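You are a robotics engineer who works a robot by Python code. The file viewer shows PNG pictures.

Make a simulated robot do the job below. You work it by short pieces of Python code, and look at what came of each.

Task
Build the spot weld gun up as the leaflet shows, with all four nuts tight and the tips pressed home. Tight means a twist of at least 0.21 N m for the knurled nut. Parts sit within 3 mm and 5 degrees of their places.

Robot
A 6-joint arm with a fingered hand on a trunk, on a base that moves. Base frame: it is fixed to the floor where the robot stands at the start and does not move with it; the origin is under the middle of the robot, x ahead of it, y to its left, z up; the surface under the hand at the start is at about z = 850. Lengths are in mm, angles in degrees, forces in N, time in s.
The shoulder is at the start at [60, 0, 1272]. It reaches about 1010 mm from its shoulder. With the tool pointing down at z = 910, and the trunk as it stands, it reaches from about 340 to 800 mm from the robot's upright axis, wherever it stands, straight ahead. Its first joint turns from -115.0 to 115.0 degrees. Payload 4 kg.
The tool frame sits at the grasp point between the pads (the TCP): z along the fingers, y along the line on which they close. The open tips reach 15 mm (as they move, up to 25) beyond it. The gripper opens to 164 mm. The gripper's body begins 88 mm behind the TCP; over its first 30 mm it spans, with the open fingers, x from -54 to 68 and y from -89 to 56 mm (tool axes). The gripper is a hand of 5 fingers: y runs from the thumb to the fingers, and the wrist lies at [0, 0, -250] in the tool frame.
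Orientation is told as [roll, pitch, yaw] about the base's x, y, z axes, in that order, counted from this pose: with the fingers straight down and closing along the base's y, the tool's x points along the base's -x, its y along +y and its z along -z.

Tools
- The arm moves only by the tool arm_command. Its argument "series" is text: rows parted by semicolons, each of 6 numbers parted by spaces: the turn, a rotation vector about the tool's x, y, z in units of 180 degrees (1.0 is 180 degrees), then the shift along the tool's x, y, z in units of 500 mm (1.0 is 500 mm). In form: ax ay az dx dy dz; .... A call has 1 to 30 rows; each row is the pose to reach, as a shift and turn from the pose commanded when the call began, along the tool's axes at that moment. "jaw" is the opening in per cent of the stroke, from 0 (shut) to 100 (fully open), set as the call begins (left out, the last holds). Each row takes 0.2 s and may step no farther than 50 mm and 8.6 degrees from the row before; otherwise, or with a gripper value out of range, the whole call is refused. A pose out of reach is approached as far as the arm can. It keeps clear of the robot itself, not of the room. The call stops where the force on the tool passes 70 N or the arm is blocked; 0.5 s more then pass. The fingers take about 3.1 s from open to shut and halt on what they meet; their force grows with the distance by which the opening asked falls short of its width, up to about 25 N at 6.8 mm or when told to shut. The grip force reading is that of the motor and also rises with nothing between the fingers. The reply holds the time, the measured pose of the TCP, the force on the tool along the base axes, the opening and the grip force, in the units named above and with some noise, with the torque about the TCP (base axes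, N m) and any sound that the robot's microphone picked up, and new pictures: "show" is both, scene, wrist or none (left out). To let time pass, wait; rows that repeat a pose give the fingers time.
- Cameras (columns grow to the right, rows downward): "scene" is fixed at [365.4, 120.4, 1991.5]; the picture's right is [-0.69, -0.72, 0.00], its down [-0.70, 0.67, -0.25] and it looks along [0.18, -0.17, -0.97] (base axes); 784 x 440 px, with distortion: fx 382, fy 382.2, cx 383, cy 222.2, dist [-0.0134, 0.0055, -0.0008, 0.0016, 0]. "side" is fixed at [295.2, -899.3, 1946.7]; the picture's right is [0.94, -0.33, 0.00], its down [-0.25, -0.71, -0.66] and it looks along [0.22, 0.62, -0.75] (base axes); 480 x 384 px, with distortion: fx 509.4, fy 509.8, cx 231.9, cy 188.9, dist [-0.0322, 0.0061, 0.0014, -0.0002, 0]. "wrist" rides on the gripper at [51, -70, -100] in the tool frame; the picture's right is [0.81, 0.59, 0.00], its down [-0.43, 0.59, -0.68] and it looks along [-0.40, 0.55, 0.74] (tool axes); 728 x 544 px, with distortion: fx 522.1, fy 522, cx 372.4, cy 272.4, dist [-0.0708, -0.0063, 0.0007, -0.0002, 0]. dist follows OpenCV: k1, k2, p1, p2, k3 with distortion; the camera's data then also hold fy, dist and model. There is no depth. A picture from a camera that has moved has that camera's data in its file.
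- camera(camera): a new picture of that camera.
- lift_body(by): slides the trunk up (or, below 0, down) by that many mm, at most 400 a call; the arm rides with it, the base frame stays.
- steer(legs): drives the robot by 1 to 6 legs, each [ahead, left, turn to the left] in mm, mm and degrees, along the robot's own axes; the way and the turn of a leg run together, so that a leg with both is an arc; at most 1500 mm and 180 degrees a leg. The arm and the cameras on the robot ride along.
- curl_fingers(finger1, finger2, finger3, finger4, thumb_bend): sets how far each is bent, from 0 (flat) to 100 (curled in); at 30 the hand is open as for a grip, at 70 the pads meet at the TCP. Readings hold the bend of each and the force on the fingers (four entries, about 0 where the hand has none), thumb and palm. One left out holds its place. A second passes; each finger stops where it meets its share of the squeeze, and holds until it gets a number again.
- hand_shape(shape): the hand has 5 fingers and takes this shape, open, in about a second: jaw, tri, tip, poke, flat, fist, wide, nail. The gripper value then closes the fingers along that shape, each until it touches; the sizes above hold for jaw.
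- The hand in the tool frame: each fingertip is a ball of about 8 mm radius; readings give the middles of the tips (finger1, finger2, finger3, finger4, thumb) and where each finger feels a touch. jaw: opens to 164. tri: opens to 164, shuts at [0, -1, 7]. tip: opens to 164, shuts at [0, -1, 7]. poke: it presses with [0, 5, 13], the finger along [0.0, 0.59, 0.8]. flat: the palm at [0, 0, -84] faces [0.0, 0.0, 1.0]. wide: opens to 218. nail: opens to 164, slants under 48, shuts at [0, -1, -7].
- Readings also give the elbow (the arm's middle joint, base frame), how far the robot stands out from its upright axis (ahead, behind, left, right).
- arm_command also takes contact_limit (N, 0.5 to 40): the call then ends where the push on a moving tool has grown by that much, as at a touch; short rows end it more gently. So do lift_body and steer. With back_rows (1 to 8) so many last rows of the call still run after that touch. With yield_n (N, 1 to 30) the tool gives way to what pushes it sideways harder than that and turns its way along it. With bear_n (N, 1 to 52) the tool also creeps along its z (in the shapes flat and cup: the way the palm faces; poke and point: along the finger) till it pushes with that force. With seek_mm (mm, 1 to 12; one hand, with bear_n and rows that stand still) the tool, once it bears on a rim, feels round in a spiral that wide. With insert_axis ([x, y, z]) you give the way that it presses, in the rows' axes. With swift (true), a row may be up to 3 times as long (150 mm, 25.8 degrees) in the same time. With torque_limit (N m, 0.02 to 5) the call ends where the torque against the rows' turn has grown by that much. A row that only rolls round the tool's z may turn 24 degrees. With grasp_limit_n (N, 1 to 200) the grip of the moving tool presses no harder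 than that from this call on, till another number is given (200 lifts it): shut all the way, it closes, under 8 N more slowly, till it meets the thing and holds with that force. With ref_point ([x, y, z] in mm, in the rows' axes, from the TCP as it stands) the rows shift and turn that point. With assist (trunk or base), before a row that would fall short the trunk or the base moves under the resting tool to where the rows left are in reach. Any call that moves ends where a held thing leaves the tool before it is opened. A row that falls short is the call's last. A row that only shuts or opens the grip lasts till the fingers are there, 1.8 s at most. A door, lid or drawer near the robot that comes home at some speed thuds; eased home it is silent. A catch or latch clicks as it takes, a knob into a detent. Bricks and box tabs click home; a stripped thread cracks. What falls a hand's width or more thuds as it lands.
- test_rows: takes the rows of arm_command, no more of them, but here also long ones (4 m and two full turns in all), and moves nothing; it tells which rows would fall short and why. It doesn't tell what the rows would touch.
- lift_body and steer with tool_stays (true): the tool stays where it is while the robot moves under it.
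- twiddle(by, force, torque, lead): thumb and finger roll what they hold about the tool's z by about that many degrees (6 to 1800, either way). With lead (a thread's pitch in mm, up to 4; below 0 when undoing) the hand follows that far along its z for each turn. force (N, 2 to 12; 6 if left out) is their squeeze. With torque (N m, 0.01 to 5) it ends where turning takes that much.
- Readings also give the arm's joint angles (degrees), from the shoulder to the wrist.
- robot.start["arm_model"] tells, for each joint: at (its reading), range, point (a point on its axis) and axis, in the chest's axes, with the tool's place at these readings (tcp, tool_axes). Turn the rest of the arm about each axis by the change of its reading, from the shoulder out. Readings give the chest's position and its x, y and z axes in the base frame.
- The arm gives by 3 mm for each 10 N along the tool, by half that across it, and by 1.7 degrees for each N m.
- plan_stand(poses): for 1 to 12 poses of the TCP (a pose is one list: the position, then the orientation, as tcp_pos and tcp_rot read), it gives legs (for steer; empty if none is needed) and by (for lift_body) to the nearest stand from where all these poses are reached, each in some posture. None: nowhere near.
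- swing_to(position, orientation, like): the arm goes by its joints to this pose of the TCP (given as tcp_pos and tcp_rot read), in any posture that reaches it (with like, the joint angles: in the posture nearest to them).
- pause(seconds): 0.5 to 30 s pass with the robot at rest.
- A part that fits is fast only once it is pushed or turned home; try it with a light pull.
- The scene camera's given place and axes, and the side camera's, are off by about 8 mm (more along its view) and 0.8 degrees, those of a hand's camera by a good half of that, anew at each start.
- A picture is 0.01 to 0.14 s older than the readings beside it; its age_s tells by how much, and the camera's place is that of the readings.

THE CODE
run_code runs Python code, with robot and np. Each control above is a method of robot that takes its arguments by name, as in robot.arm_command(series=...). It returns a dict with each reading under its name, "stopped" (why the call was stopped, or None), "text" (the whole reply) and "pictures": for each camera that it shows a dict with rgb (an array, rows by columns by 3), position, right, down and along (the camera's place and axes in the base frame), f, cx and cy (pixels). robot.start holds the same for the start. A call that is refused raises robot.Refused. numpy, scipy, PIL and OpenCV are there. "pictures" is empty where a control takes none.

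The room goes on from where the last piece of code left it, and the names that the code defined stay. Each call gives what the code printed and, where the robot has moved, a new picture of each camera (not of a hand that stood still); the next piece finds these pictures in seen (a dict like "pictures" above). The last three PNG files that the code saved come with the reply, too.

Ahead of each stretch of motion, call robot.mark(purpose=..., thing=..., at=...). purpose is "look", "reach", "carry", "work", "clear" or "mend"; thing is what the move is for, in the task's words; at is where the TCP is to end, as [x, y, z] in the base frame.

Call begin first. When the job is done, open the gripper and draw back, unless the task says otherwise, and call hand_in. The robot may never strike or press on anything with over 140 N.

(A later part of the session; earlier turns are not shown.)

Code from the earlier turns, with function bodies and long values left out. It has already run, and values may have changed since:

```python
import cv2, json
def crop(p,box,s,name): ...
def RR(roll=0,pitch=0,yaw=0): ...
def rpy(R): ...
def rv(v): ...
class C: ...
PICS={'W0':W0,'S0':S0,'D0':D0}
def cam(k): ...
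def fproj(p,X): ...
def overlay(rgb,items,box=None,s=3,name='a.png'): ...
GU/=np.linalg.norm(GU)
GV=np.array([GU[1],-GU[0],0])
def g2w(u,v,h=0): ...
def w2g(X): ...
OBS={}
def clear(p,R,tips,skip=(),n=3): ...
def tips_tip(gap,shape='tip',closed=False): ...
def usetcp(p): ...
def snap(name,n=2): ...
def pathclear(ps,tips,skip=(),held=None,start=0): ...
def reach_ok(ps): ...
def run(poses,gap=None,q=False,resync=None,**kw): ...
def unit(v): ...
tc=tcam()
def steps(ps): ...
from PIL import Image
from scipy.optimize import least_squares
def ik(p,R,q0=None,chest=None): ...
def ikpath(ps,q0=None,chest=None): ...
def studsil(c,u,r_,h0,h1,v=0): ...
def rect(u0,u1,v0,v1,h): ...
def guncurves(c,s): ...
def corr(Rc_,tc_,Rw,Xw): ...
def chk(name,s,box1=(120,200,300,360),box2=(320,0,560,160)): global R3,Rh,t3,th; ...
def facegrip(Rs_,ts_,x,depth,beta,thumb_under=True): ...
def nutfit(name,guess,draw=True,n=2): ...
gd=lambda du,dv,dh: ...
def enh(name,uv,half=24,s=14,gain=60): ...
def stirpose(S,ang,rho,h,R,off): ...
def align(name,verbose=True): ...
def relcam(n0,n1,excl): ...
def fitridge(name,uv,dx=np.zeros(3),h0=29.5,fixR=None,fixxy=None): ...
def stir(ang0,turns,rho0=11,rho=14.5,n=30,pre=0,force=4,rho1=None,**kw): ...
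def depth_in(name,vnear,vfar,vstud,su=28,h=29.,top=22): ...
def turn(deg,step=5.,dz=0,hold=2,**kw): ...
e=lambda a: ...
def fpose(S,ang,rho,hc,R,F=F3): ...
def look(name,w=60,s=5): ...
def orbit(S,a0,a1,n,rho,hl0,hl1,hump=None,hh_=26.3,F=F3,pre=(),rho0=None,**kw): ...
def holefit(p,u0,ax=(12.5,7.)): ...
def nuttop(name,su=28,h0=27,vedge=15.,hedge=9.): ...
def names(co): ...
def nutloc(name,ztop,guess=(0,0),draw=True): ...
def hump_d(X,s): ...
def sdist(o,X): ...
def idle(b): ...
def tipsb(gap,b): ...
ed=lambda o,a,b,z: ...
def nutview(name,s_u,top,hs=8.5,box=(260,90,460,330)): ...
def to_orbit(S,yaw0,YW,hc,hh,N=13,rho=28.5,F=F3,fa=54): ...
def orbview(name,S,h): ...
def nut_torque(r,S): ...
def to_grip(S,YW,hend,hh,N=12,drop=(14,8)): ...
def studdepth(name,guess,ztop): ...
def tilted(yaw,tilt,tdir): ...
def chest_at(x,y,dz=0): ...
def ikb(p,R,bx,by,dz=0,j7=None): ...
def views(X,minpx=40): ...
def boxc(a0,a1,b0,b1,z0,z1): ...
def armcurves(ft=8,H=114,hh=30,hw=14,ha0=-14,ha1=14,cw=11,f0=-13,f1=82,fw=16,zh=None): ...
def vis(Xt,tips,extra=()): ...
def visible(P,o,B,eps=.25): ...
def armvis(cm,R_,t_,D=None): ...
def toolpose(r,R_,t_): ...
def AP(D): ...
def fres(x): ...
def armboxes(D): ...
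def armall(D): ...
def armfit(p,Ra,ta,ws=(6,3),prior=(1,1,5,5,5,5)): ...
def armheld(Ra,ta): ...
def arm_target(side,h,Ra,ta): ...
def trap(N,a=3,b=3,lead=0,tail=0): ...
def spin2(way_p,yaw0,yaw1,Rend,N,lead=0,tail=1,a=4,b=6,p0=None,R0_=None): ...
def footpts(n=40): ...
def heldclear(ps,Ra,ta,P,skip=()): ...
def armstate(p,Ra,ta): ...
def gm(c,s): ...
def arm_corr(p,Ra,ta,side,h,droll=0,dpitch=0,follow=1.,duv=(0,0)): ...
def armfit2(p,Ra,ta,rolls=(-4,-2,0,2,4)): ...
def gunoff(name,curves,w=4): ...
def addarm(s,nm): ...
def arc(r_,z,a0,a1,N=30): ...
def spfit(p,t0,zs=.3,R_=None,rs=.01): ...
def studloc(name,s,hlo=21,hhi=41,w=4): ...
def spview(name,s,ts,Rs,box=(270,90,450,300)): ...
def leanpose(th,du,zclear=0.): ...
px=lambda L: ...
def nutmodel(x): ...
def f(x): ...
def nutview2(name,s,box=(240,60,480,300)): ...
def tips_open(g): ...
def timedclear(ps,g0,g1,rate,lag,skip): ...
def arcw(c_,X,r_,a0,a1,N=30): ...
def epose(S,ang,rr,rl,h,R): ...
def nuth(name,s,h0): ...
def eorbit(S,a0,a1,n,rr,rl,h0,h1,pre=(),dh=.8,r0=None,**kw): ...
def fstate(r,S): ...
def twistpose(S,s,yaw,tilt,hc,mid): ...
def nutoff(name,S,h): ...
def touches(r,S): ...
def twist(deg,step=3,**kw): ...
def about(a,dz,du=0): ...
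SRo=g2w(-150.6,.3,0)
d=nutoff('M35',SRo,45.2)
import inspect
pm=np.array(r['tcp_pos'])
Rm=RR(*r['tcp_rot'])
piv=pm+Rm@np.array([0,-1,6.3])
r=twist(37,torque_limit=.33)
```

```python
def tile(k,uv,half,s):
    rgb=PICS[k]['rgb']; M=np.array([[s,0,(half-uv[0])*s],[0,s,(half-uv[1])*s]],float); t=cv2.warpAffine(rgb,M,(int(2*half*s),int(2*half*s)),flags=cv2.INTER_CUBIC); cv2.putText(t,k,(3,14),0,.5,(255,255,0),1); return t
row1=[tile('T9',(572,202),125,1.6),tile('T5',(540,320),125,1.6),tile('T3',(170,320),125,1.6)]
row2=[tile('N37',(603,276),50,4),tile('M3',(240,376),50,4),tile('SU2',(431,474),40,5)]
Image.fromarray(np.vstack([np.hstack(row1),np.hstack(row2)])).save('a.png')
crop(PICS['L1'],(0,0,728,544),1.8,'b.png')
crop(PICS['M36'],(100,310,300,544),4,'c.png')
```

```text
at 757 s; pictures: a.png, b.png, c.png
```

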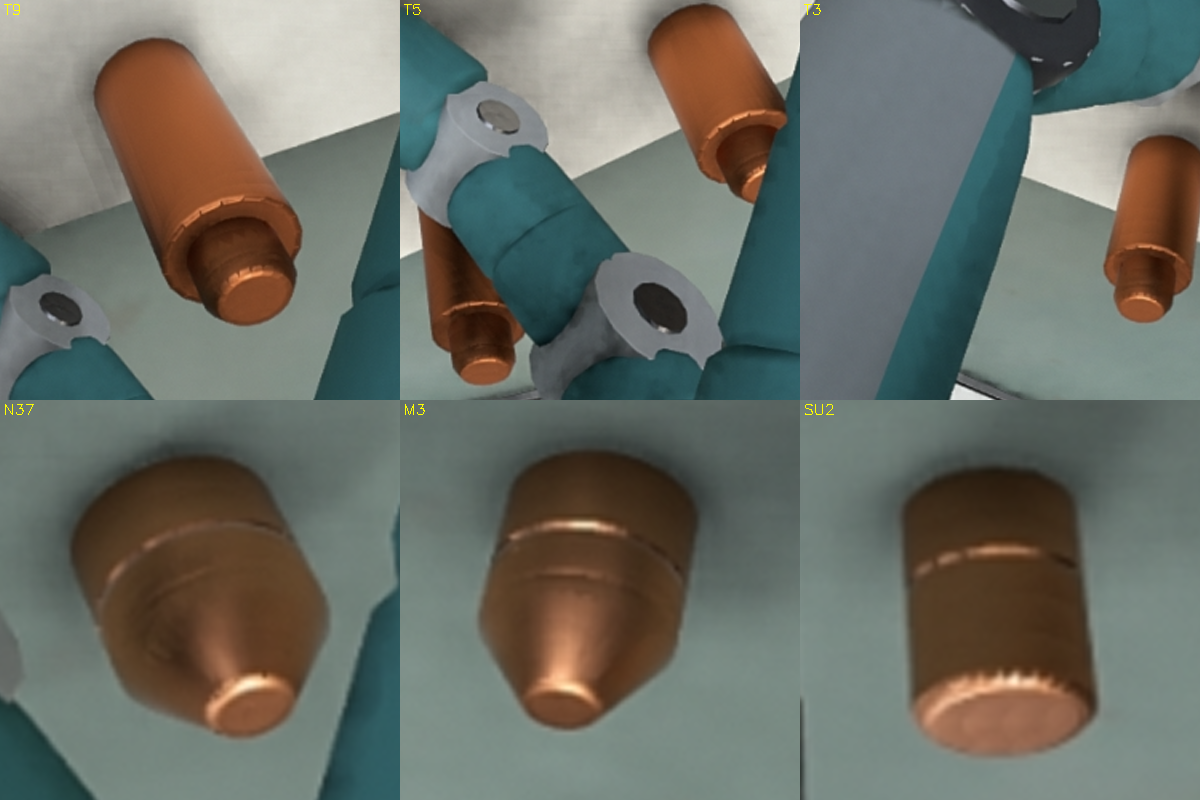

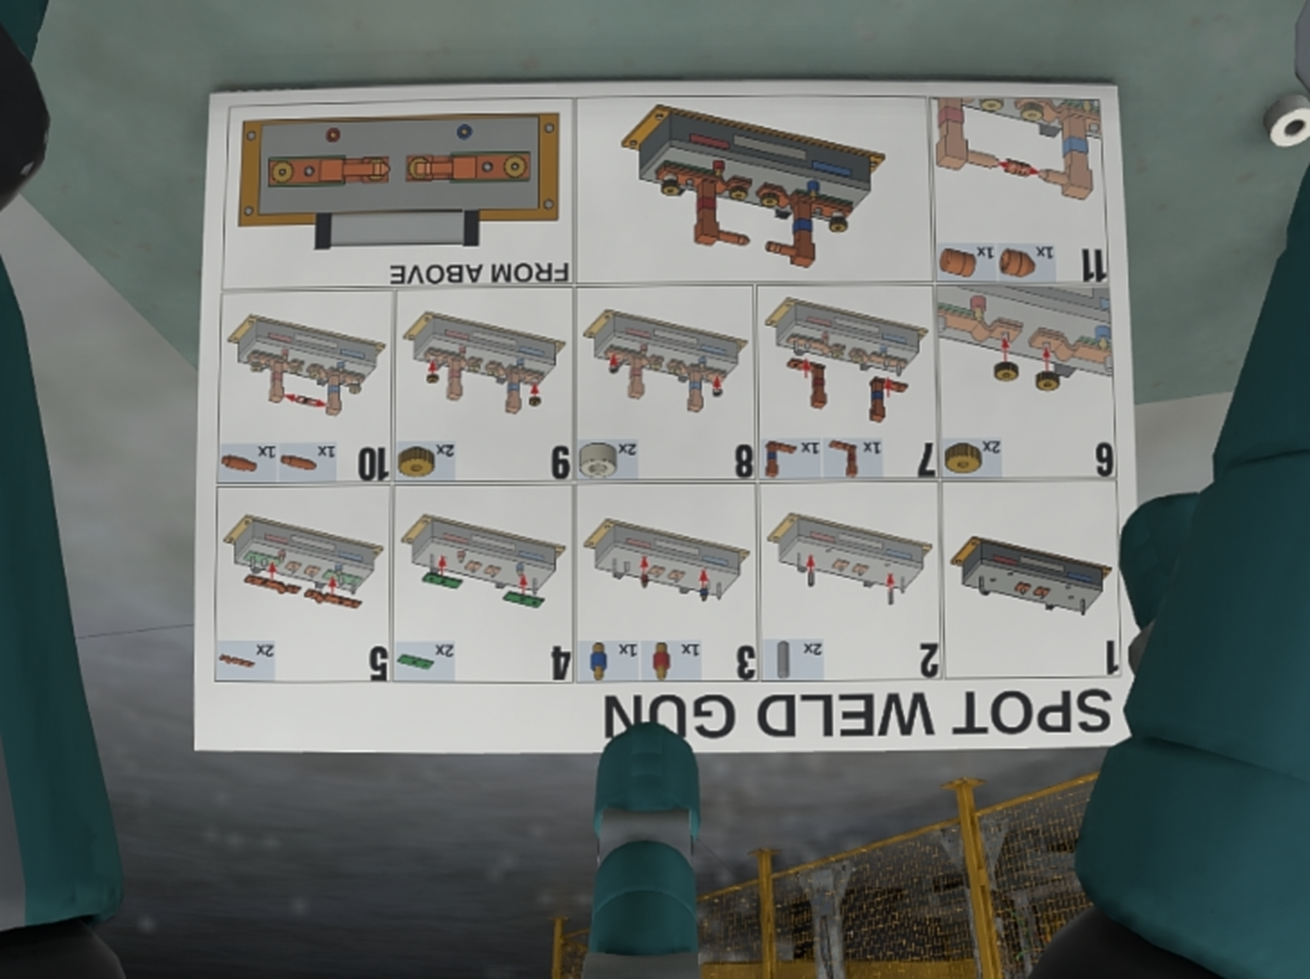

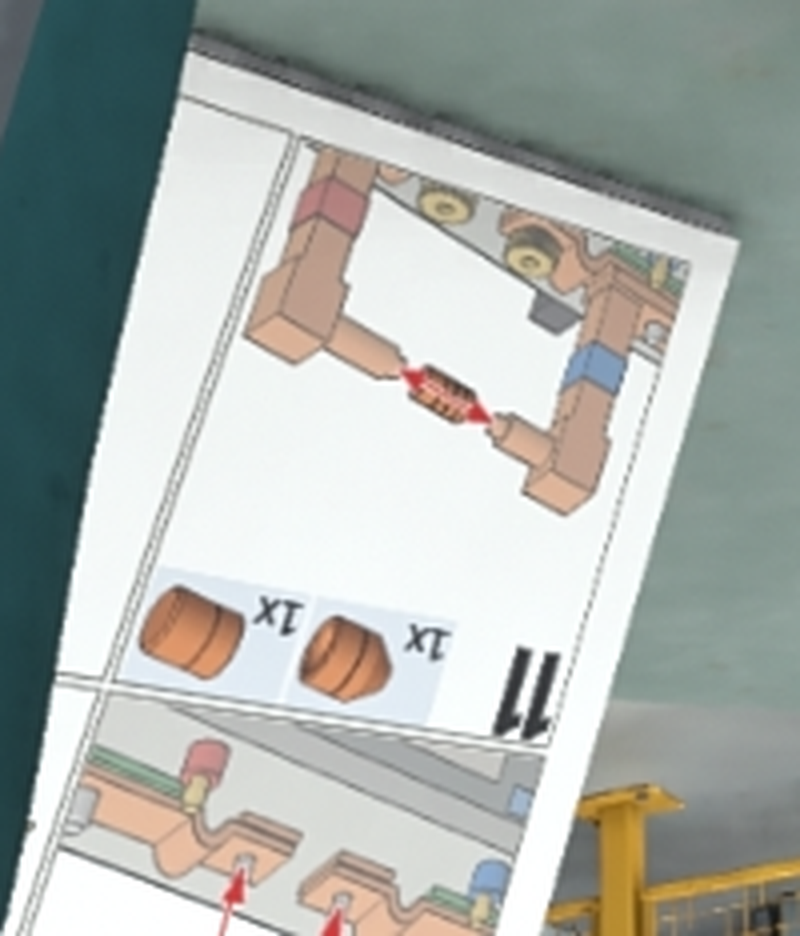

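```python
def frame(ax):
    ax=unit(np.array(ax,float)); x=unit(np.cross([0,1.,0] if abs(ax[1])<.9 else [1.,0,0],ax)); return np.stack([x,np.cross(ax,x),ax],1)
def revpts(prof,cpos,idx=None,zmin=-1e9):
    """edge samples (segment idx, param) of a turned part seen from cpos (model frame)"""
    prof=np.array(prof,float); al=np.arctan2(cpos[1],cpos[0]); D=np.hypot(*cpos[:2])
    if idx is None:
        idx=[]
        for i,(z,r_) in enumerate(prof):
            if r_>0: idx+=[('c',i,t) for t in np.radians(np.arange(0,360,6))]
        for i in range(len(prof)-1):
            dz=prof[i+1,0]-prof[i,0]
            if dz>1.5:
                for s in(1,-1): idx+=[(s,i,t) for t in np.arange(.5,dz,.7)/dz]
        new=True
    else: new=False
    P=[];T=[];okk=[]
    for k,i,t in idx:
        if k=='c': z,r_=prof[i]; P.append([r_*np.cos(t),r_*np.sin(t),z]); T.append([-np.sin(t),np.cos(t),0]); okk.append(True)
        else:
            (z0,r0),(z1,r1)=prof[i],prof[i+1]; m=(r1-r0)/(z1-z0); c_=(r0+m*(cpos[2]-z0))/D; okk.append(abs(c_)<1); a_=al+k*np.arccos(np.clip(c_,-1,1)); z=z0+t*(z1-z0); r_=r0+t*(r1-r0)
            P.append([r_*np.cos(a_),r_*np.sin(a_),z]); T.append(unit(np.array([m*np.cos(a_),m*np.sin(a_),1])))
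    P=np.array(P);T=np.array(T)
    if new:
        dv=cpos-P; dv/=np.linalg.norm(dv,axis=1)[:,None]; Q=P[:,None]+dv[:,None]*np.arange(.6,70,.4)[None,:,None]
        rr=np.interp(Q[...,2],prof[:,0]+np.arange(len(prof))*1e-6,prof[:,1],left=0,right=0)
        vis=~(np.hypot(Q[...,0],Q[...,1])<rr-.08).any(1)&np.array(okk)&(P[:,2]>=zmin)
        return P[vis],T[vis],[x for x,v_ in zip(idx,vis) if v_]
    return P,T,idx
def fingermask(rgb,dil=7):
    rgb=rgb.astype(int); teal=((rgb[...,2]-rgb[...,0]>14)&(abs(rgb[...,1]-rgb[...,2])<14)&(rgb[...,0]<.78*rgb[...,2])).astype('u1')
    return cv2.dilate(cv2.morphologyEx(teal,cv2.MORPH_OPEN,np.ones((5,5))),np.ones((dil,dil)))
def revfit(obs,pf,dims,o,ax,prior=(5,5,3,3,3),dprior=None,w=5.,iters=4,zmin=-1e9,skipc=(),mask=None,q=False,copper=True):
    """obs: list of (pic,cam). pf(dims)->profile. prior: 2 tilts (deg), 3 shifts in the part's frame"""
    F=frame(ax); dims=np.array(dims,float); nd=0 if dprior is None else len(dims); x=np.zeros(5+nd); pr=np.r_[prior,dprior if nd else []].astype(float)
    def pose(x): return F@rv([x[0],x[1],0]),np.array(o,float)+F@x[2:5],dims+(x[5:] if nd else 0)
    def proj(x,cm,idx):
        R_,t_,dd=pose(x); P,T,idx=revpts(pf(dd),R_.T@(np.array(cm['position'])-t_),idx,zmin); return fproj(cm,P@R_.T+t_),fproj(cm,(P+T*.2)@R_.T+t_),idx
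    for it in range(iters):
        data=[]
        for p,cm in obs:
            uv,uv2,idx=proj(x,cm,None); tg=uv2-uv; nr=np.stack([tg[:,1],-tg[:,0]],1); nr/=np.linalg.norm(nr,axis=1)[:,None]+1e-9
            g=cv2.GaussianBlur(p['rgb'].astype('f4'),(0,0),.6); s=np.arange(-w,w+.01,.25); Q=uv[:,None]+nr[:,None]*s[None,:,None]
            v=cv2.remap(g,Q[...,0].astype('f4'),Q[...,1].astype('f4'),cv2.INTER_LINEAR); gr=np.linalg.norm(v[:,2:]-v[:,:-2],axis=2)
            tgt=uv+nr*s[1:-1][gr.argmax(1)][:,None]; H,W=g.shape[:2]; ok=(gr.max(1)>3)&(uv[:,0]>3)&(uv[:,0]<W-4)&(uv[:,1]>3)&(uv[:,1]<H-4)
            ii=np.clip(np.round(uv).astype(int),0,[W-1,H-1]); ok&=fingermask(p['rgb'])[ii[:,1],ii[:,0]]==0
            if copper: ok&=(v[...,0]>1.25*v[...,2]).any(1)
            ok&=np.array([not(k=='c' and i in skipc) for k,i,t in idx])
            if mask is not None: ok&=mask(uv)
            data.append((cm,[a for a,b in zip(idx,ok) if b],tgt[ok],nr[ok]))
        f=lambda x:np.r_[np.concatenate([((proj(x,cm,idx)[0]-tgt)*nr).sum(1) for cm,idx,tgt,nr in data if idx]),x/pr]
        sol=least_squares(f,x,loss='cauchy',f_scale=.6); x=sol.x; w=max(1.75,w*.6)
    sd=np.sqrt(np.diag(np.linalg.inv(sol.jac.T@sol.jac))); R_,t_,dd=pose(x)
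    if not q: print('revfit n',len(sol.fun)-len(x),'o',t_.round(2),'ax',R_[:,2].round(3),'dims',dd.round(2),'med',np.median(abs(sol.fun[:-len(x)])).round(2),'sd',sd.round(2))
    return t_,R_[:,2],dd
def revtile(p,cm,prof,o,ax,size=400,half=None,zmin=-1e9,more=()):
    F=frame(ax); o=np.array(o,float); P,T,idx=revpts(prof,F.T@(np.array(cm['position'])-o),None,zmin); uv=fproj(cm,P@F.T+o); c_=(uv.min(0)+uv.max(0))/2; half=half or (uv.max(0)-uv.min(0)).max()*.65; s=size/2/half
    t=overlay(p['rgb'],list(more),(c_[0]-half,c_[1]-half,c_[0]+half+1e-6,c_[1]+half+1e-6),s,None)
    for a in (uv-c_+half)*s: cv2.circle(t,tuple(np.round(a*16).astype(int).tolist()),10,(0,255,255),-1,cv2.LINE_AA,4)
    return cv2.resize(t,(size,size))
# shank: z=0 at the shoulder, nose toward +z. dims: body length, nose length, body r, nose r, tail length, tail r
pfS=lambda d:[(-d[4],0),(-d[4],d[5]-1),(-d[4]+1.5,d[5]),(0,d[5]),(0,d[2]),(d[0],d[2]),(d[0],d[3]),(d[0]+d[1]-1.6,d[3]),(d[0]+d[1],d[3]-1.2),(d[0]+d[1],0)]
pfF=lambda d:[(0,0),(0,d[1]),(d[0]-1,d[1]),(d[0],d[1]-1),(d[0],0)]
pfP=lambda d:[(0,0),(0,d[1]),(d[2],d[1]),(d[0],d[3]),(d[0],0)]
T_=[]
for k in ['T9','T8']:
    o_,a_,dd=revfit([(PICS[k],cam(k))],pfS,[35.3,12,8,5,18,6],[753.4,-309.3,871.5],[0,0,1],prior=(1,1,2,2,.5),dprior=[2,2,.5,.5,.01,.01],zmin=-.01,w=8); T_.append(revtile(PICS[k],cam(k),pfS(dd),o_,a_,zmin=-.01))
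k='T5'; o_,a_,dd=revfit([(PICS[k],cam(k))],pfS,[23.3,12,8,5,18,6],[738.6,-261.4,871.5],[0,0,1],prior=(1,1,2,2,.5),dprior=[2,2,.5,.5,.01,.01],zmin=-.01,w=8); T_.append(revtile(PICS[k],cam(k),pfS(dd),o_,a_,zmin=-.01))
for k in ['N37','M3']:
    o_,a_,dd=revfit([(PICS[k],cam(k))],pfP,[20,8,12,3],[581,364,850.3],[0,0,1],prior=(.1,.1,3,3,.2),dprior=[3,1,3,1],w=8,skipc=(2,)); T_.append(revtile(PICS[k],cam(k),pfP(dd),o_,a_))
k='SU2'; o_,a_,dd=revfit([(PICS[k],cam(k))],pfF,[20,8],[470.9,103.4,850.3],[0,0,1],prior=(.1,.1,3,3,.2),dprior=[3,1],w=6); T_.append(revtile(PICS[k],cam(k),pfF(dd),o_,a_))
Image.fromarray(np.vstack([np.hstack(T_[:3]),np.hstack(T_[3:])])).save('a.png')
```

```text
revfit n 312 o [ 752.56 -309.19  871.51] ax [-0.  0.  1.] dims [37.61 10.55  8.03  5.19 18.    6.  ] med 0.27 sd [0.27 0.49 0.29 0.16 0.49 0.46 0.13 0.05 0.05 0.01 0.01]
revfit n 325 o [ 754.04 -308.33  871.52] ax [0. 0. 1.] dims [36.03 11.53  8.    5.18 18.    6.  ] med 0.29 sd [0.36 0.66 0.24 0.13 0.5  0.77 0.22 0.05 0.06 0.01 0.01]
revfit n 195 o [ 737.97 -261.62  871.5 ] ax [-0. -0.  1.] dims [25.98 10.01  7.99  5.16 18.    6.  ] med 0.24 sd [0.31 0.86 0.45 0.15 0.49 0.4  0.2  0.05 0.09 0.01 0.01]
revfit n 146 o [582.19 362.09 850.31] ax [-0. -0.  1.] dims [19.29  8.03 12.31  3.25] med 0.23 sd [0.1  0.11 0.15 0.22 0.2  0.16 0.06 0.32 0.07]
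revfit n 145 o [581.22 362.17 850.3 ] ax [ 0. -0.  1.] dims [19.29  7.92 12.22  3.12] med 0.2 sd [0.1  0.1  0.26 0.19 0.2  0.15 0.07 0.31 0.08]
revfit n 188 o [470.26 101.44 850.3 ] ax [-0. -0.  1.] dims [19.86  8.03] med 0.29 sd [0.1  0.1  0.12 0.46 0.2  0.16 0.06]
at 757 s; pictures: a.png
```

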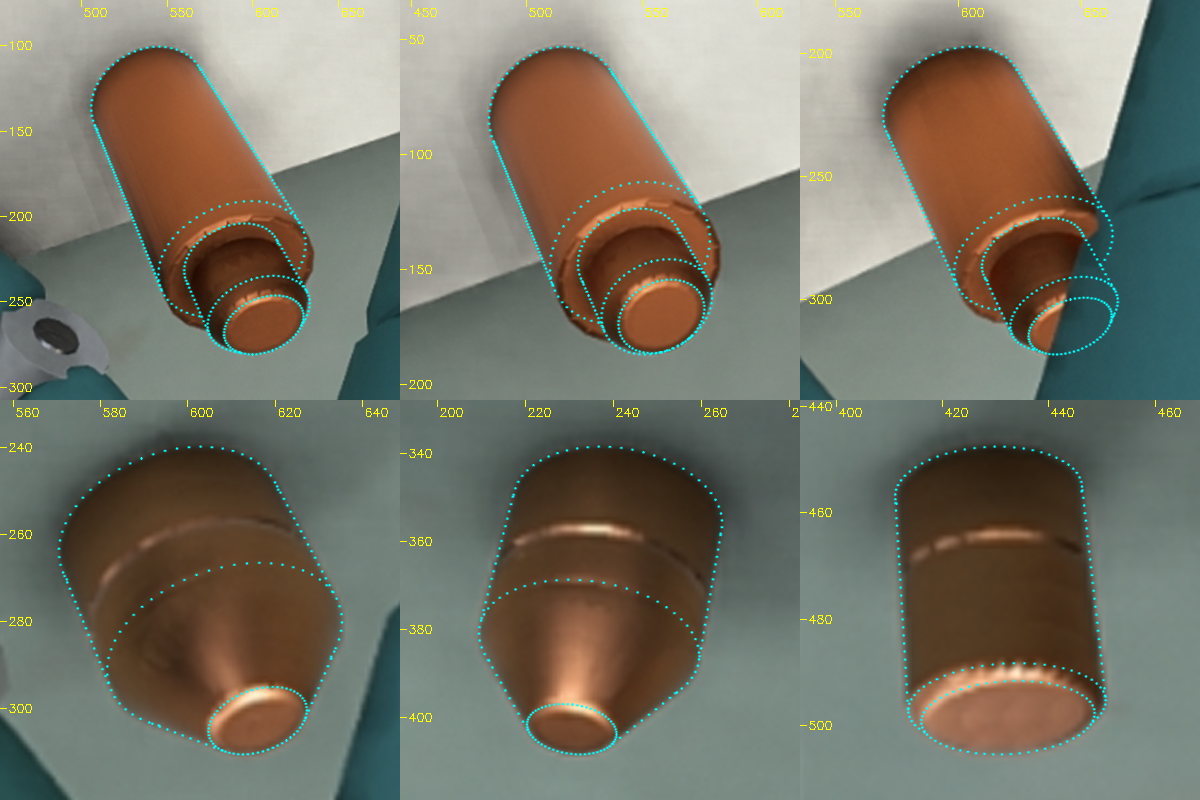

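```python
pfS=lambda d:[(-d[4],0),(-d[4],d[5]-1),(-d[4]+1.5,d[5]),(0,d[5]),(0,d[2]),(d[0]-.8,d[2]),(d[0],d[2]-.8),(d[0],d[3]),(d[0]+d[1]-1.6,d[3]),(d[0]+d[1],d[3]-1.2),(d[0]+d[1],0)]
T_=[]
for k,L,o0 in [('T9',40,[752.6,-309.2,871.5]),('T8',40,[754,-308.3,871.5]),('T5',28,[738,-261.6,871.5])]:
    o_,a_,dd=revfit([(PICS[k],cam(k))],pfS,[L,8,8,5.1,18,6],o0,[0,0,1],prior=(1,1,2,2,.5),dprior=[2,2,.5,.5,.01,.01],zmin=-.01,w=4); T_.append(revtile(PICS[k],cam(k),pfS(dd),o_,a_,zmin=-.01))
Image.fromarray(np.hstack(T_)).save('a.png')
im=Image.fromarray(PICS['L1']['rgb']).crop((115,40,325,275)).rotate(180); im.resize((1050,1175),Image.LANCZOS).save('b.png')
```

```text
revfit n 373 o [ 752.59 -309.16  871.49] ax [-0.01 -0.    1.  ] dims [40.8   7.94  8.02  5.15 18.    6.  ] med 0.26 sd [0.25 0.47 0.28 0.15 0.49 0.49 0.1  0.05 0.05 0.01 0.01]
revfit n 391 o [ 754.09 -308.3   871.48] ax [-0.01 -0.    1.  ] dims [40.64  7.7   8.    5.21 18.    6.  ] med 0.28 sd [0.3  0.54 0.24 0.13 0.5  0.73 0.16 0.05 0.06 0.01 0.01]
revfit n 243 o [ 738.1 -261.6  871.5] ax [-0.02 -0.01  1.  ] dims [28.69  7.89  7.99  5.18 18.    6.  ] med 0.26 sd [0.36 1.19 0.45 0.14 0.49 0.6  0.14 0.05 0.08 0.01 0.01]
at 757 s; pictures: a.png, b.png
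```

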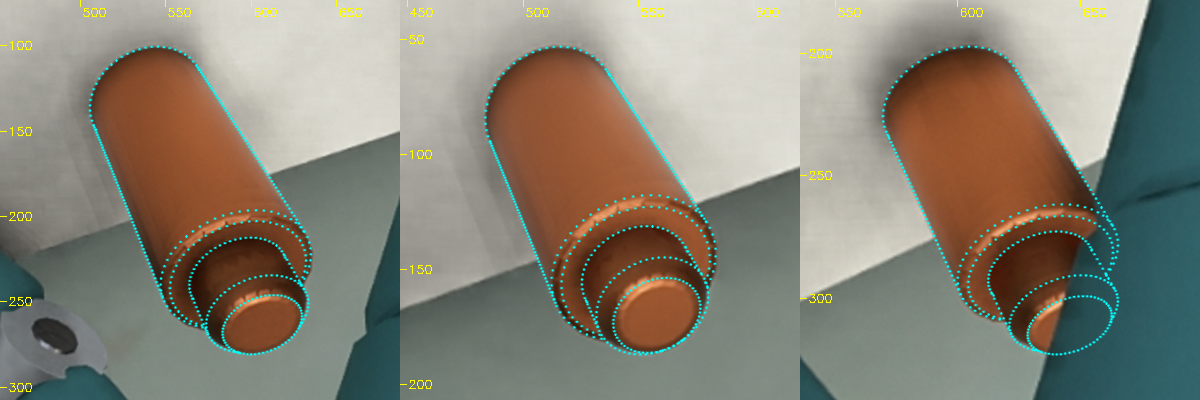

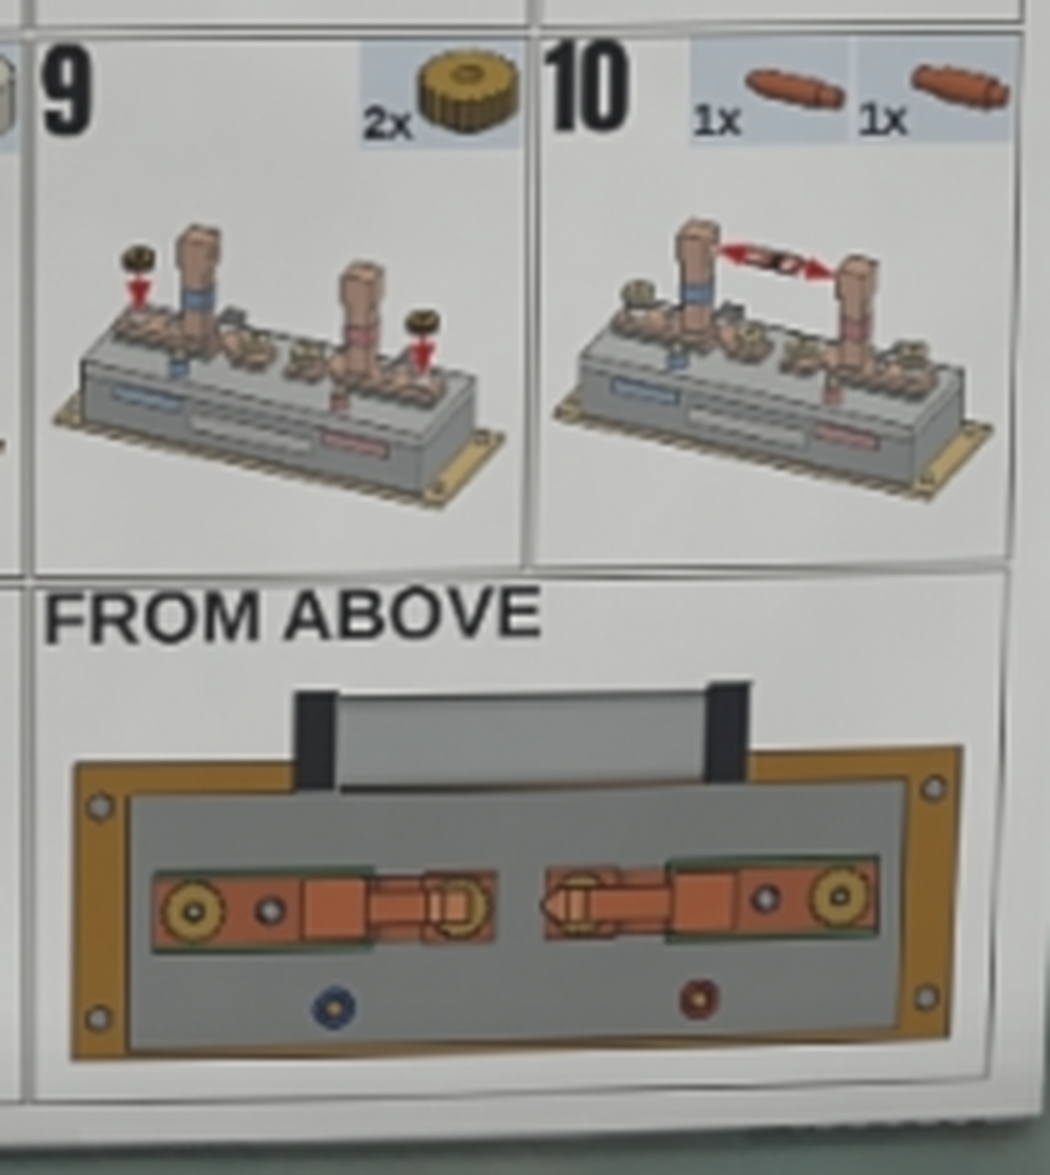

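```python
dL=[40.4,8,8,5.15,15,6]; dS=[28.4,8,8,5.15,15,6]
shL0=np.array([753.4,-308.9,871.5]); shS0=np.array([738.4,-261.5,871.5])
OBS['shL']=('c',shL0[:2],8,869,912); OBS['shL2']=('c',shL0[:2],5.2,869,920); OBS['shS']=('c',shS0[:2],8,869,900); OBS['shS2']=('c',shS0[:2],5.2,869,908)
PSI=np.degrees(np.arctan2(GV[1],GV[0])); print(PSI)
# release and go to the long shank
pm=np.array(C.last['tcp_pos']); piv=C.p+C.R@np.array([0,-1,6.3])
ps=[(C.p,C.R)]*2
for a,z in [(7,1),(14,7)]: D=rv([0,0,a]); ps.append((piv+D@(C.p-piv)+[0,0,z],D@C.R))
Rg=RR(0,0,PSI); pg=shL0+[0,0,28]-Rg@np.array([0,-.3,6.3]); hov=pg+[0,0,12]
p1,R1=ps[-1]
ps+=spin2([p1+[0,0,30]-GU*6,p1+[0,0,35]-GU*70,hov+[0,0,75]+GU*25,hov+[0,0,25],hov],rpy(R1)[2],PSI,Rg,10,lead=2,tail=2,a=2,b=4,p0=p1,R0_=R1)
print(steps(ps)); print(pathclear(ps,tips_tip(34),skip=('nutRo',)),pathclear(ps,tips_tip(34),start=4))
print([np.round(w2g(p)).tolist() for p,R in ps])
def laypose(tail,psi,tilt,lg,rt=6,zt=850.3):
    """hand leaning by tilt toward its +y; the part's low end touches the table at tail; lg = low end to grip plane"""
    ld=e(90+psi); R=rv(np.cross([0,0,1.],ld)*tilt)@RR(0,0,psi); ax=-R[:,2]; up=np.cross(ax,np.cross([0,0,1.],ld)); up=up*np.sign(up[2])
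    c0=np.array([tail[0],tail[1],zt])+up*rt; return c0+ax*lg-R@np.array([0,-.3,6.3]),R
tailL=g2w(-375,-95,0)
pl,Rl=laypose(tailL,PSI,42,43); print(pl,w2g(pl),rpy(Rl),ik(pl,Rl)[0].round(),clear(pl,Rl,tips_tip(16,closed=True)),clear(pl-[0,0,7],Rl,tips_tip(44)))
R2=RR(0,0,PSI-90); p2=g2w(-375+41,-95,0); p2[2]=867; print(ik(p2,R2)[0].round(),clear(p2,R2,tips_tip(34)))
p3=g2w(-45,0,118); print(ik(p3,R2)[0].round(),clear(p3,R2,tips_tip(19,closed=True)))
p3=g2w(-22,0,118); print(ik(p3,R2)[0].round(),clear(p3,R2,tips_tip(19,closed=True)))
```

```text
17.203882023695428
(np.float64(35.1), np.float64(7.0))
[(-3.4, 'Rhead', 'f2.0', 0), (0.1, 'Rcol', 'f2.0', 0), (8.2, 'shL', 'f5.2', 13), (8.8, 'spR', 'f5.2', 3)] [(2.7, 'nutRo', 'f5.2', 4), (5.7, 'Rhead', 'f2.0', 4), (8.2, 'shL', 'f5.2', 13), (10.1, 'shL2', 'f5.2', 12)]
[[-152.0, 0.0, 46.0], [-152.0, 0.0, 46.0], [-152.0, 0.0, 47.0], [-152.0, 0.0, 53.0], [-155.0, 0.0, 63.0], [-177.0, 1.0, 80.0], [-211.0, 5.0, 84.0], [-245.0, 12.0, 81.0], [-278.0, 22.0, 74.0], [-308.0, 31.0, 58.0], [-329.0, 35.0, 35.0], [-337.0, 36.0, 13.0], [-340.0, 36.0, -0.0], [-340.0, 36.0, -6.0]]
[ 629.7  -353.52  890.75] [-346.25  -95.    -32.73] [-42.    0.   17.2] [  26.   49.    0.  125.   52.  -38. -187.] [(18.6, 'table', 'f2.2'), (24.5, 'tray', 'f4.2'), (37.2, 'shL', 'f4.2')] [(4.0, 'table', 'f2.2'), (14.6, 'shL', 'f4.2'), (15.3, 'shL2', 'f4.2')]
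[ 39.  50.   0. 107.  -0.  24. -56.] [(1.8, 'table', 'f5.2'), (18.3, 'tray', 'f2.1'), (58.2, 'gunplate', 'f1.2')]
[  1.  15.   0. 131.  -0.  34. -18.] [(3.0, 'Rhead', 'f3.2'), (16.2, 'Rcol', 'f3.2'), (24.7, 'Lhead', 'f1.2')]
[ -2.  14.   0. 132.  -0.  34. -15.] [(2.0, 'Rhead', 'f4.2'), (7.1, 'Lhead', 'f1.2'), (16.1, 'Rcol', 'f4.2')]
at 757 s; pictures: none, as the robot has not moved
```

```python
ps=[]
for a,z in [(3,0),(7,0),(12,2),(16,9)]: D=rv([0,0,a]); ps.append((piv+D@(C.p-piv)+[0,0,z],D@C.R))
p1,R1=ps[-1]
ps2=spin2([p1+[0,0,30]-GU*6,p1+[0,0,35]-GU*70,hov+[0,0,75]+GU*25,hov+[0,0,25],hov],rpy(R1)[2],PSI,Rg,10,lead=2,tail=2,a=2,b=4,p0=p1,R0_=R1)
print(pathclear(ps+ps2,tips_tip(34),start=2)); reach_ok(ps+ps2)
robot.mark(purpose='clear',thing='right outer knurled nut',at=[float(x) for x in ps2[1][0]])
r=run(ps+ps2[:2],gap=34,resync=False)
if not r['stopped']:
    robot.mark(purpose='reach',thing='long shank',at=[float(x) for x in pg])
    r=run(ps2[2:],resync=False)
    snap('H1'); o_,a_,_=revfit([(PICS['H1'],cam('H1'))],pfS,dL,shL0,[0,0,1],prior=(1,1,3,3,.7),zmin=-.01,w=9)
    Image.fromarray(revtile(PICS['H1'],cam('H1'),pfS(dL),o_,a_,600,zmin=-.01)).save('a.png')
```

```text
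[(1.1, 'Rhead', 'f2.0', 2), (1.6, 'nutRo', 'f5.2', 2), (8.2, 'shL', 'f5.2', 13), (10.1, 'shL2', 'f5.2', 12)]
t=759.0 pos [673.1, -162.3, 1006.4] rot [11.9, 1.5, 10.7] F [-0.7, -0.1, -0.4] T [0.01, 0.0, 0.0] gap 35.1 gf 0.1 ff [0.0, 0.1, 0.0, 0.0, 0.1, 0.0]
    miss [1.8 0.9 1.1] [-0.1  0.4  0.6]
t=761.1 pos [757.9, -307.9, 916.1] rot [0.0, 0.1, 17.9] F [0.6, -0.8, -0.3] T [-0.02, -0.04, -0.03] gap 35.1 gf 0.1 ff [0.0, 0.0, 0.0, 0.0, 0.0, 0.0]
    miss [ 4.6  0.7 -1.7] [-0.   0.1  0.7]
revfit n 381 o [ 755.41 -309.43  869.49] ax [-0.   -0.01  1.  ] dims [40.4   8.    8.    5.15 15.    6.  ] med 0.39 sd [0.2  0.11 0.08 0.17 0.37]
at 761 s; pictures: scene, wrist, side, a.png
```

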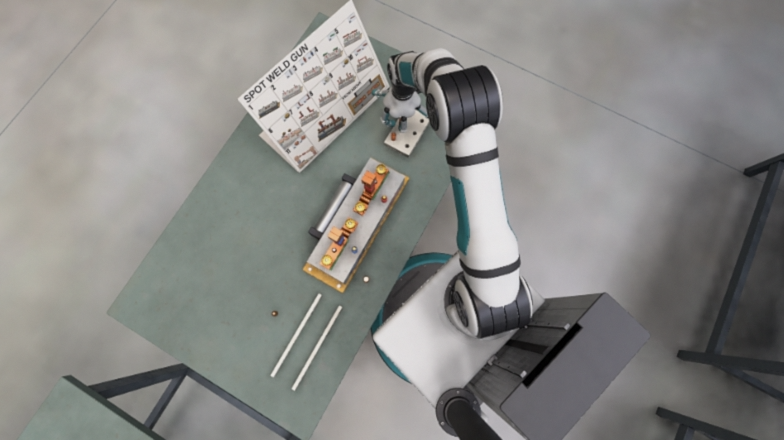

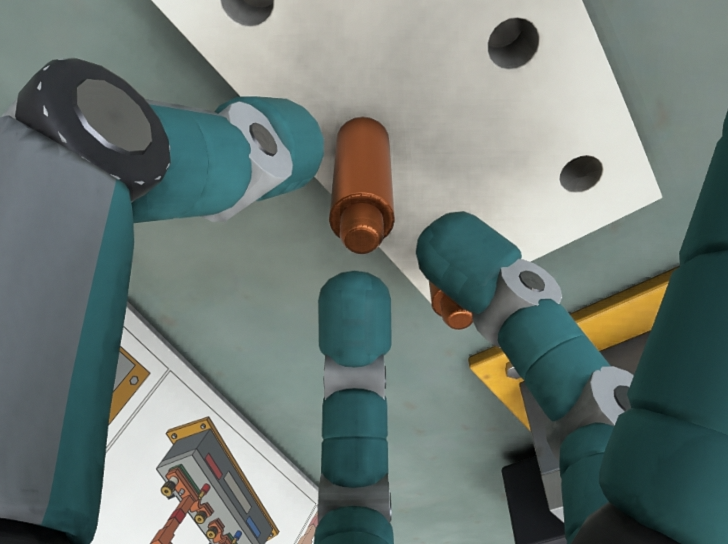

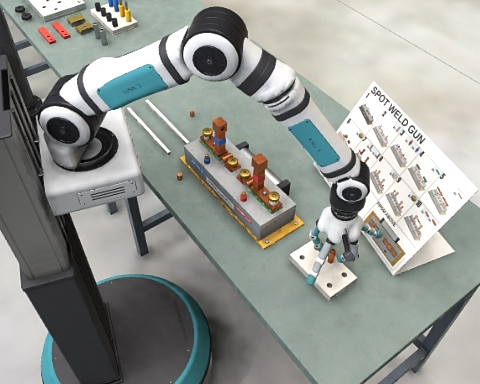

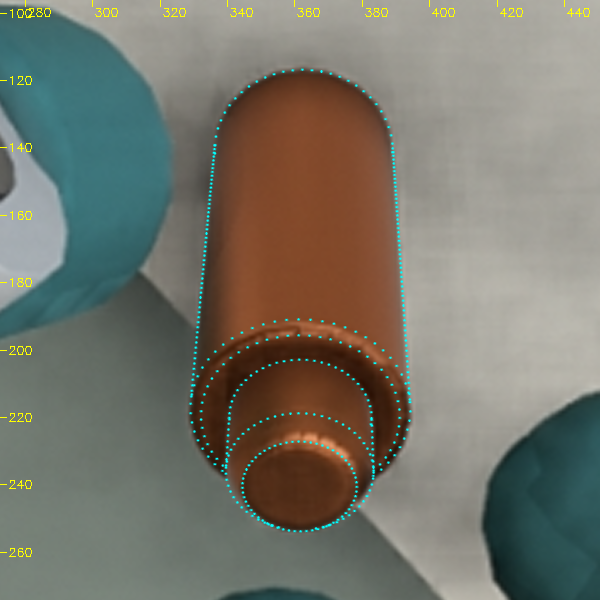

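```python
dL[0]=40.2; dS[0]=28.2
o_,a_,_=revfit([(PICS['H1'],cam('H1'))],pfS,dL,[755.2,-310,870.5],[0,0,1],prior=(1,1,3,3,.7),zmin=-.01,w=4)
rd=PICS['H1']['reading']; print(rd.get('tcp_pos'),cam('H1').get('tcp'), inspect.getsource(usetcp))
pm=np.array(C.last['tcp_pos']); tgt=o_+[0,0,28]-Rg@np.array([0,-.3,6.3]); dlt=tgt-pm; print(dlt)
C.R=RR(*C.last['tcp_rot'])*1
ps=[(C.p+dlt*[1,1,f],Rg) for f in(.4,.8,1)]
r=run(ps,resync=False)
snap('H2'); o2,a2,_=revfit([(PICS['H2'],cam('H2'))],pfS,dL,o_,[0,0,1],prior=(1,1,3,3,.7),zmin=-.01,w=7)
print(RR(*r['tcp_rot']).T@(o2+a2*28-np.array(r['tcp_pos'])))
```

```text
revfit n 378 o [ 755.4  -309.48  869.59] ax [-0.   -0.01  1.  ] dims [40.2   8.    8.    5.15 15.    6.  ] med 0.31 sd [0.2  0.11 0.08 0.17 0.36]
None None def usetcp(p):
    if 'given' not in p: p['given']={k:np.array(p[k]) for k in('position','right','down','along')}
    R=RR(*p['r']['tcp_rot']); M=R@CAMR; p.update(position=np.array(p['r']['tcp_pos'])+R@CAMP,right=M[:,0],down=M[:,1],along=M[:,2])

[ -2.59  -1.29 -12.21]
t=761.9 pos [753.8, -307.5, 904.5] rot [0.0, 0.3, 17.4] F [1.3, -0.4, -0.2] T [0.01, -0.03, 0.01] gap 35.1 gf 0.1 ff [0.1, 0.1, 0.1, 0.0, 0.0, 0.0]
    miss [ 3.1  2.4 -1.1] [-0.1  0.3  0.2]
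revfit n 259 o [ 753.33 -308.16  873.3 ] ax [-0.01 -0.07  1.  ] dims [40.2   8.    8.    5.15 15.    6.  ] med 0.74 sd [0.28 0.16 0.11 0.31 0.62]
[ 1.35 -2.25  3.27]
at 762 s; pictures: scene, wrist, side
```

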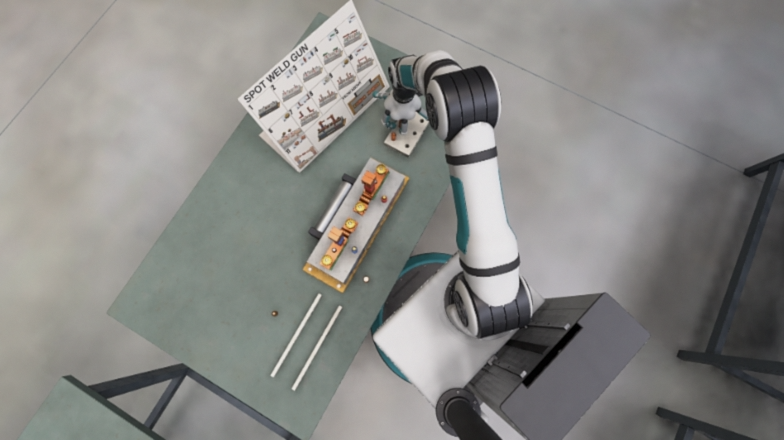

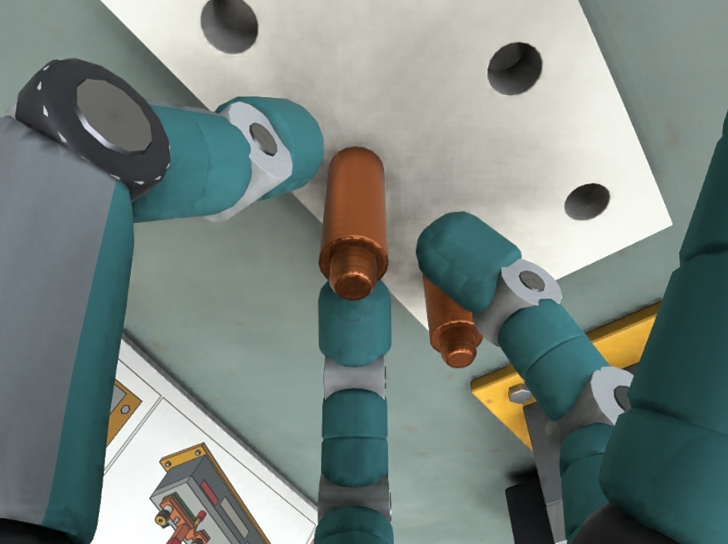

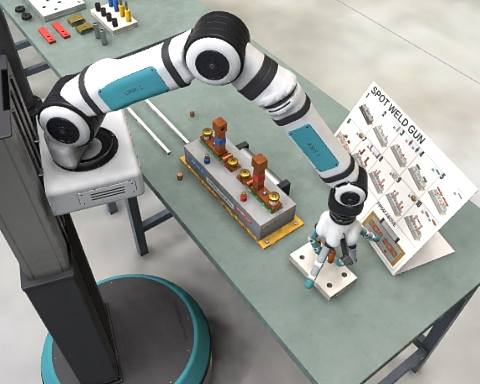

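```python
def multifit(p,cm,pf,dims,o,ax,spread=2.5,n=7,seed=0,**kw):
    rs=np.random.RandomState(seed); best=None; g=cv2.GaussianBlur(p['rgb'].astype('f4'),(0,0),.6)
    for i in range(n):
        o1=np.array(o,float)+(rs.randn(3)*spread if i else 0)
        try: t_,a_,dd=revfit([(p,cm)],pf,dims,o1,ax,q=True,**kw)
        except Exception as ex: continue
        F=frame(a_); P,T,idx=revpts(pf(dd),F.T@(np.array(cm['position'])-t_),None,kw.get('zmin',-1e9)); uv=fproj(cm,P@F.T+t_); tg=fproj(cm,(P+.2*T)@F.T+t_)-uv; nr=np.stack([tg[:,1],-tg[:,0]],1); nr/=np.linalg.norm(nr,axis=1)[:,None]+1e-9
        Q=uv[:,None]+nr[:,None]*np.array([-1,1.])[None,:,None]; v=cv2.remap(g,Q[...,0].astype('f4'),Q[...,1].astype('f4'),cv2.INTER_LINEAR); sc=np.sqrt(np.linalg.norm(v[:,0]-v[:,1],axis=1)).mean()
        if best is None or sc>best[0]: best=(sc,t_,a_)
    kw['w']=2.5; return revfit([(p,cm)],pf,dims,best[1],best[2],**kw)
o2,a2,_=multifit(PICS['H2'],tc,pfS,dL,[0,0,34.3],[0,0,-1],prior=(1,1,3,3,3),zmin=-.01,w=7)
print(o2+a2*28); Image.fromarray(revtile(PICS['H2'],tc,pfS(dL),o2,a2,600,zmin=-.01)).save('a.png')
```

```text
revfit n 311 o [-0.17  0.24 33.45] ax [ 0. -0. -1.] dims [40.2   8.    8.    5.15 15.    6.  ] med 0.41 sd [0.19 0.16 0.15 0.18 0.42]
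[-0.07  0.13  5.45]
at 762 s; pictures: a.png
```

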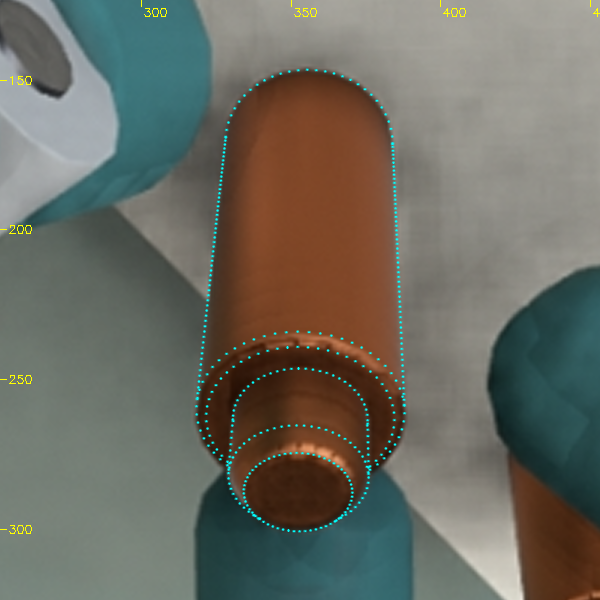

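```python
r=run([(C.p,C.R)],gap=0,grasp_limit_n=8,resync=False); print(r['fingertips'])
def laypath(tail,psi,tilt,lg,N=12,hz=12,rise=30,rt=6):
    pl,Rl=laypose(tail,psi,tilt,lg,rt); p1=C.p+[0,0,rise]; h_=pl+[0,0,hz]
    ps=[(C.p+[0,0,z],C.R) for z in(4,12,21,rise)]
    ps+=spin2([p1+[0,0,14],(p1+h_)/2+[0,0,32],h_+[0,0,22],h_],rpy(C.R)[2],psi,Rl,N,lead=0,tail=1,a=2,b=4,p0=p1,R0_=C.R)
    return ps,pl,Rl
for psi in(17,0,-15,-30):
    c_=g2w(-335,-95,0); tail=c_-e(90+psi)*41
    ps,pl,Rl=laypath(tail,psi,40,43); Q=ikpath(ps); print(psi,Q[-1].round(),np.abs(np.diff(Q[:,:7],axis=0)).max(0).round(),steps(ps))
```

```text
t=763.4 pos [753.7, -307.3, 904.6] rot [0.0, 0.3, 17.4] F [-0.4, -0.6, 0.1] T [0.01, 0.01, 0.0] gap 11.0 gf 5.7 ff [0.1, 3.9, 3.1, 0.0, 5.9, 0.1]
    mean force : [0.04, -0.27, 0.51]
    touch : [None, [5.3, 7.9, 7.5], [-5.2, 5.9, 6.9], None, [0.7, -7.8, 6.5]]
    miss [ 3.   2.6 -1. ] [-0.1  0.3  0.2]
[[110.0, -34.9, -8.1], [8.3, 12.4, 7.6], [-9.5, 11.2, 7.3], [-109.2, -35.6, -7.0], [-0.1, -13.1, 6.2]]
17 [  27.   46.    0.  125. -125.   35.  -11.    0.] [ 0.  3.  0.  5. 24.  6. 24.] (np.float64(16.5), np.float64(4.6))
0 [ 23.  48.   0. 119. -97.  37. -20.   0.] [ 1.  3.  0.  5. 17.  5. 19.] (np.float64(16.9), np.float64(5.0))
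-15 [ 22.  50.   0. 112. -76.  41. -27.   0.] [ 1.  3.  0.  5. 13.  5. 17.] (np.float64(17.2), np.float64(5.9))
-30 [ 22.  53.   0. 105. -60.  47. -30.   0.] [ 1.  3.  0.  5. 12.  5. 17.] (np.float64(17.5), np.float64(7.1))
at 763 s; pictures: scene, wrist, side
```

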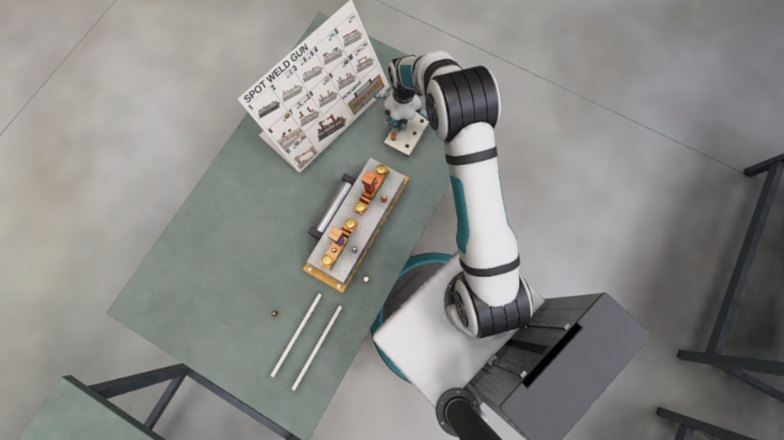

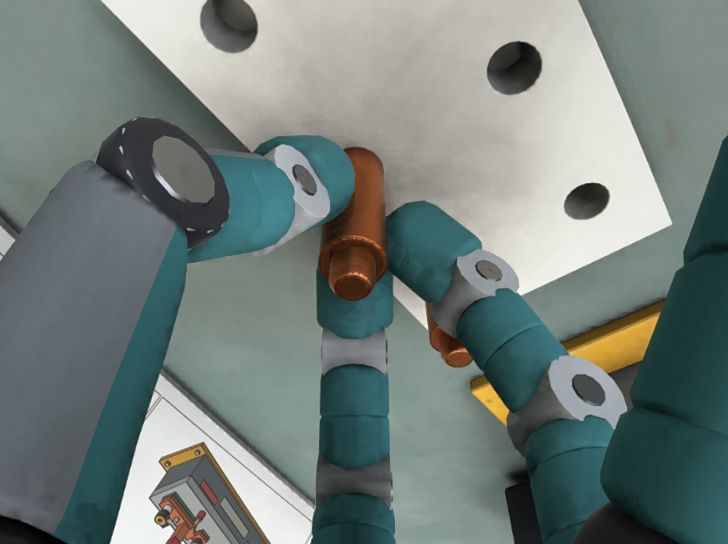

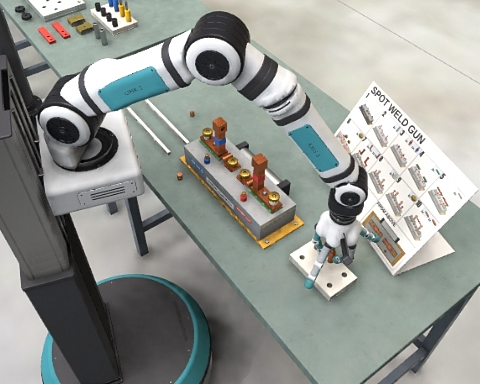

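```python
def heldS(d,o,ax):
    o=np.array(o,float); ax=np.array(ax,float)
    return np.array([np.r_[o+ax*z,rr] for z,rr in [(-d[4]+5,6),(-5,6)]+[(z,8) for z in np.linspace(6,d[0]-6,4)]+[(d[0]+3,5)]])
tipsH=r['fingertips']; hL=heldS(dL,o2,a2)
for c_ in [g2w(-335,-95,0),g2w(-335,-105,0),g2w(-325,-108,0)]:
    psi=-15; tail=c_-e(90+psi)*41
    ps,pl,Rl=laypath(tail,psi,40,43,N=11)
    print(pathclear(ps,tipsH,skip=('shL','shL2'),held=hL,start=4)); print('  open',clear(pl-[0,0,9],Rl,tips_tip(44),skip=('shL','shL2')))
    p2=c_.copy(); p2[2]=867; print('  regrip',clear(p2,RR(0,0,psi-90),tips_tip(34),skip=('shL','shL2')))
```

```text
[(14.1, 'table', 'held', 14), (16.4, 'tray', 'held', 4), (31.8, 'shS2', 'f2.2', 4), (34.6, 'shS', 'f2.2', 4)]
  open [(3.0, 'tray', 'f3.0'), (3.4, 'table', 'f2.2'), (52.6, 'shS', 'f3.0')]
  regrip [(1.8, 'table', 'f5.2'), (11.2, 'tray', 'f2.1'), (14.3, 'gunplate', 'f1.2')]
[(14.1, 'table', 'held', 14), (16.4, 'tray', 'held', 4), (31.9, 'shS2', 'f2.2', 4), (34.6, 'shS', 'f2.2', 4)]
  open [(3.4, 'table', 'f2.2'), (10.1, 'tray', 'f3.0'), (58.7, 'gun', 'palm')]
  regrip [(1.8, 'table', 'f5.2'), (15.2, 'gunplate', 'f1.2'), (20.2, 'tray', 'f2.1')]
[(14.1, 'table', 'held', 14), (16.5, 'tray', 'held', 4), (31.9, 'shS2', 'f2.2', 4), (34.6, 'shS', 'f2.2', 4)]
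  open [(3.4, 'table', 'f2.2'), (12.6, 'tray', 'f3.0'), (49.5, 'gun', 'palm')]
  regrip [(1.8, 'table', 'f5.2'), (12.9, 'gunplate', 'f1.2'), (22.9, 'tray', 'f2.1')]
at 763 s; pictures: none, as the robot has not moved
```

```python
psi=-15; cL=g2w(-335,-104,0); tailL=cL-e(90+psi)*41
ps,pl,Rl=laypath(tailL,psi,40,43,N=11,hz=10)
reach_ok(ps)
robot.mark(purpose='carry',thing='long shank',at=[float(x) for x in pl])
r=run(ps[:4],resync=False,contact_limit=8) if False else None
r=run(ps,resync=False)
snap('H3'); o3,a3,d3=multifit(PICS['H3'],tc,pfS,dL,o2,a2,prior=(3,3,2,2,2),w=5,dprior=[.1,.1,.05,.05,3,.5],spread=1,n=4)
Image.fromarray(revtile(PICS['H3'],tc,pfS(d3),o3,a3,600)).save('a.png')
```

```text
t=766.9 pos [616.9, -357.4, 902.4] rot [-40.3, 0.0, -14.8] F [-0.3, 1.0, -0.9] T [0.02, -0.03, 0.01] gap 11.3 gf 8.6 ff [0.0, 5.4, 4.0, 0.0, 7.5, 0.0]
    touch : [None, [4.4, 6.6, 6.7], [-4.7, 5.9, 5.6], None, [0.6, -8.3, 7.0]]
    miss [2.7 1.2 0.7] [-0.3  0.1  0.2]
revfit n 212 o [-0.48  0.7  32.51] ax [ 0.04 -0.03 -1.  ] dims [40.2   8.38  8.    5.16 15.55  6.06] med 0.41 sd [0.29 0.26 0.26 0.37 0.83 0.1  0.23 0.05 0.05 0.81 0.28]
at 767 s; pictures: scene, wrist, side, a.png
```

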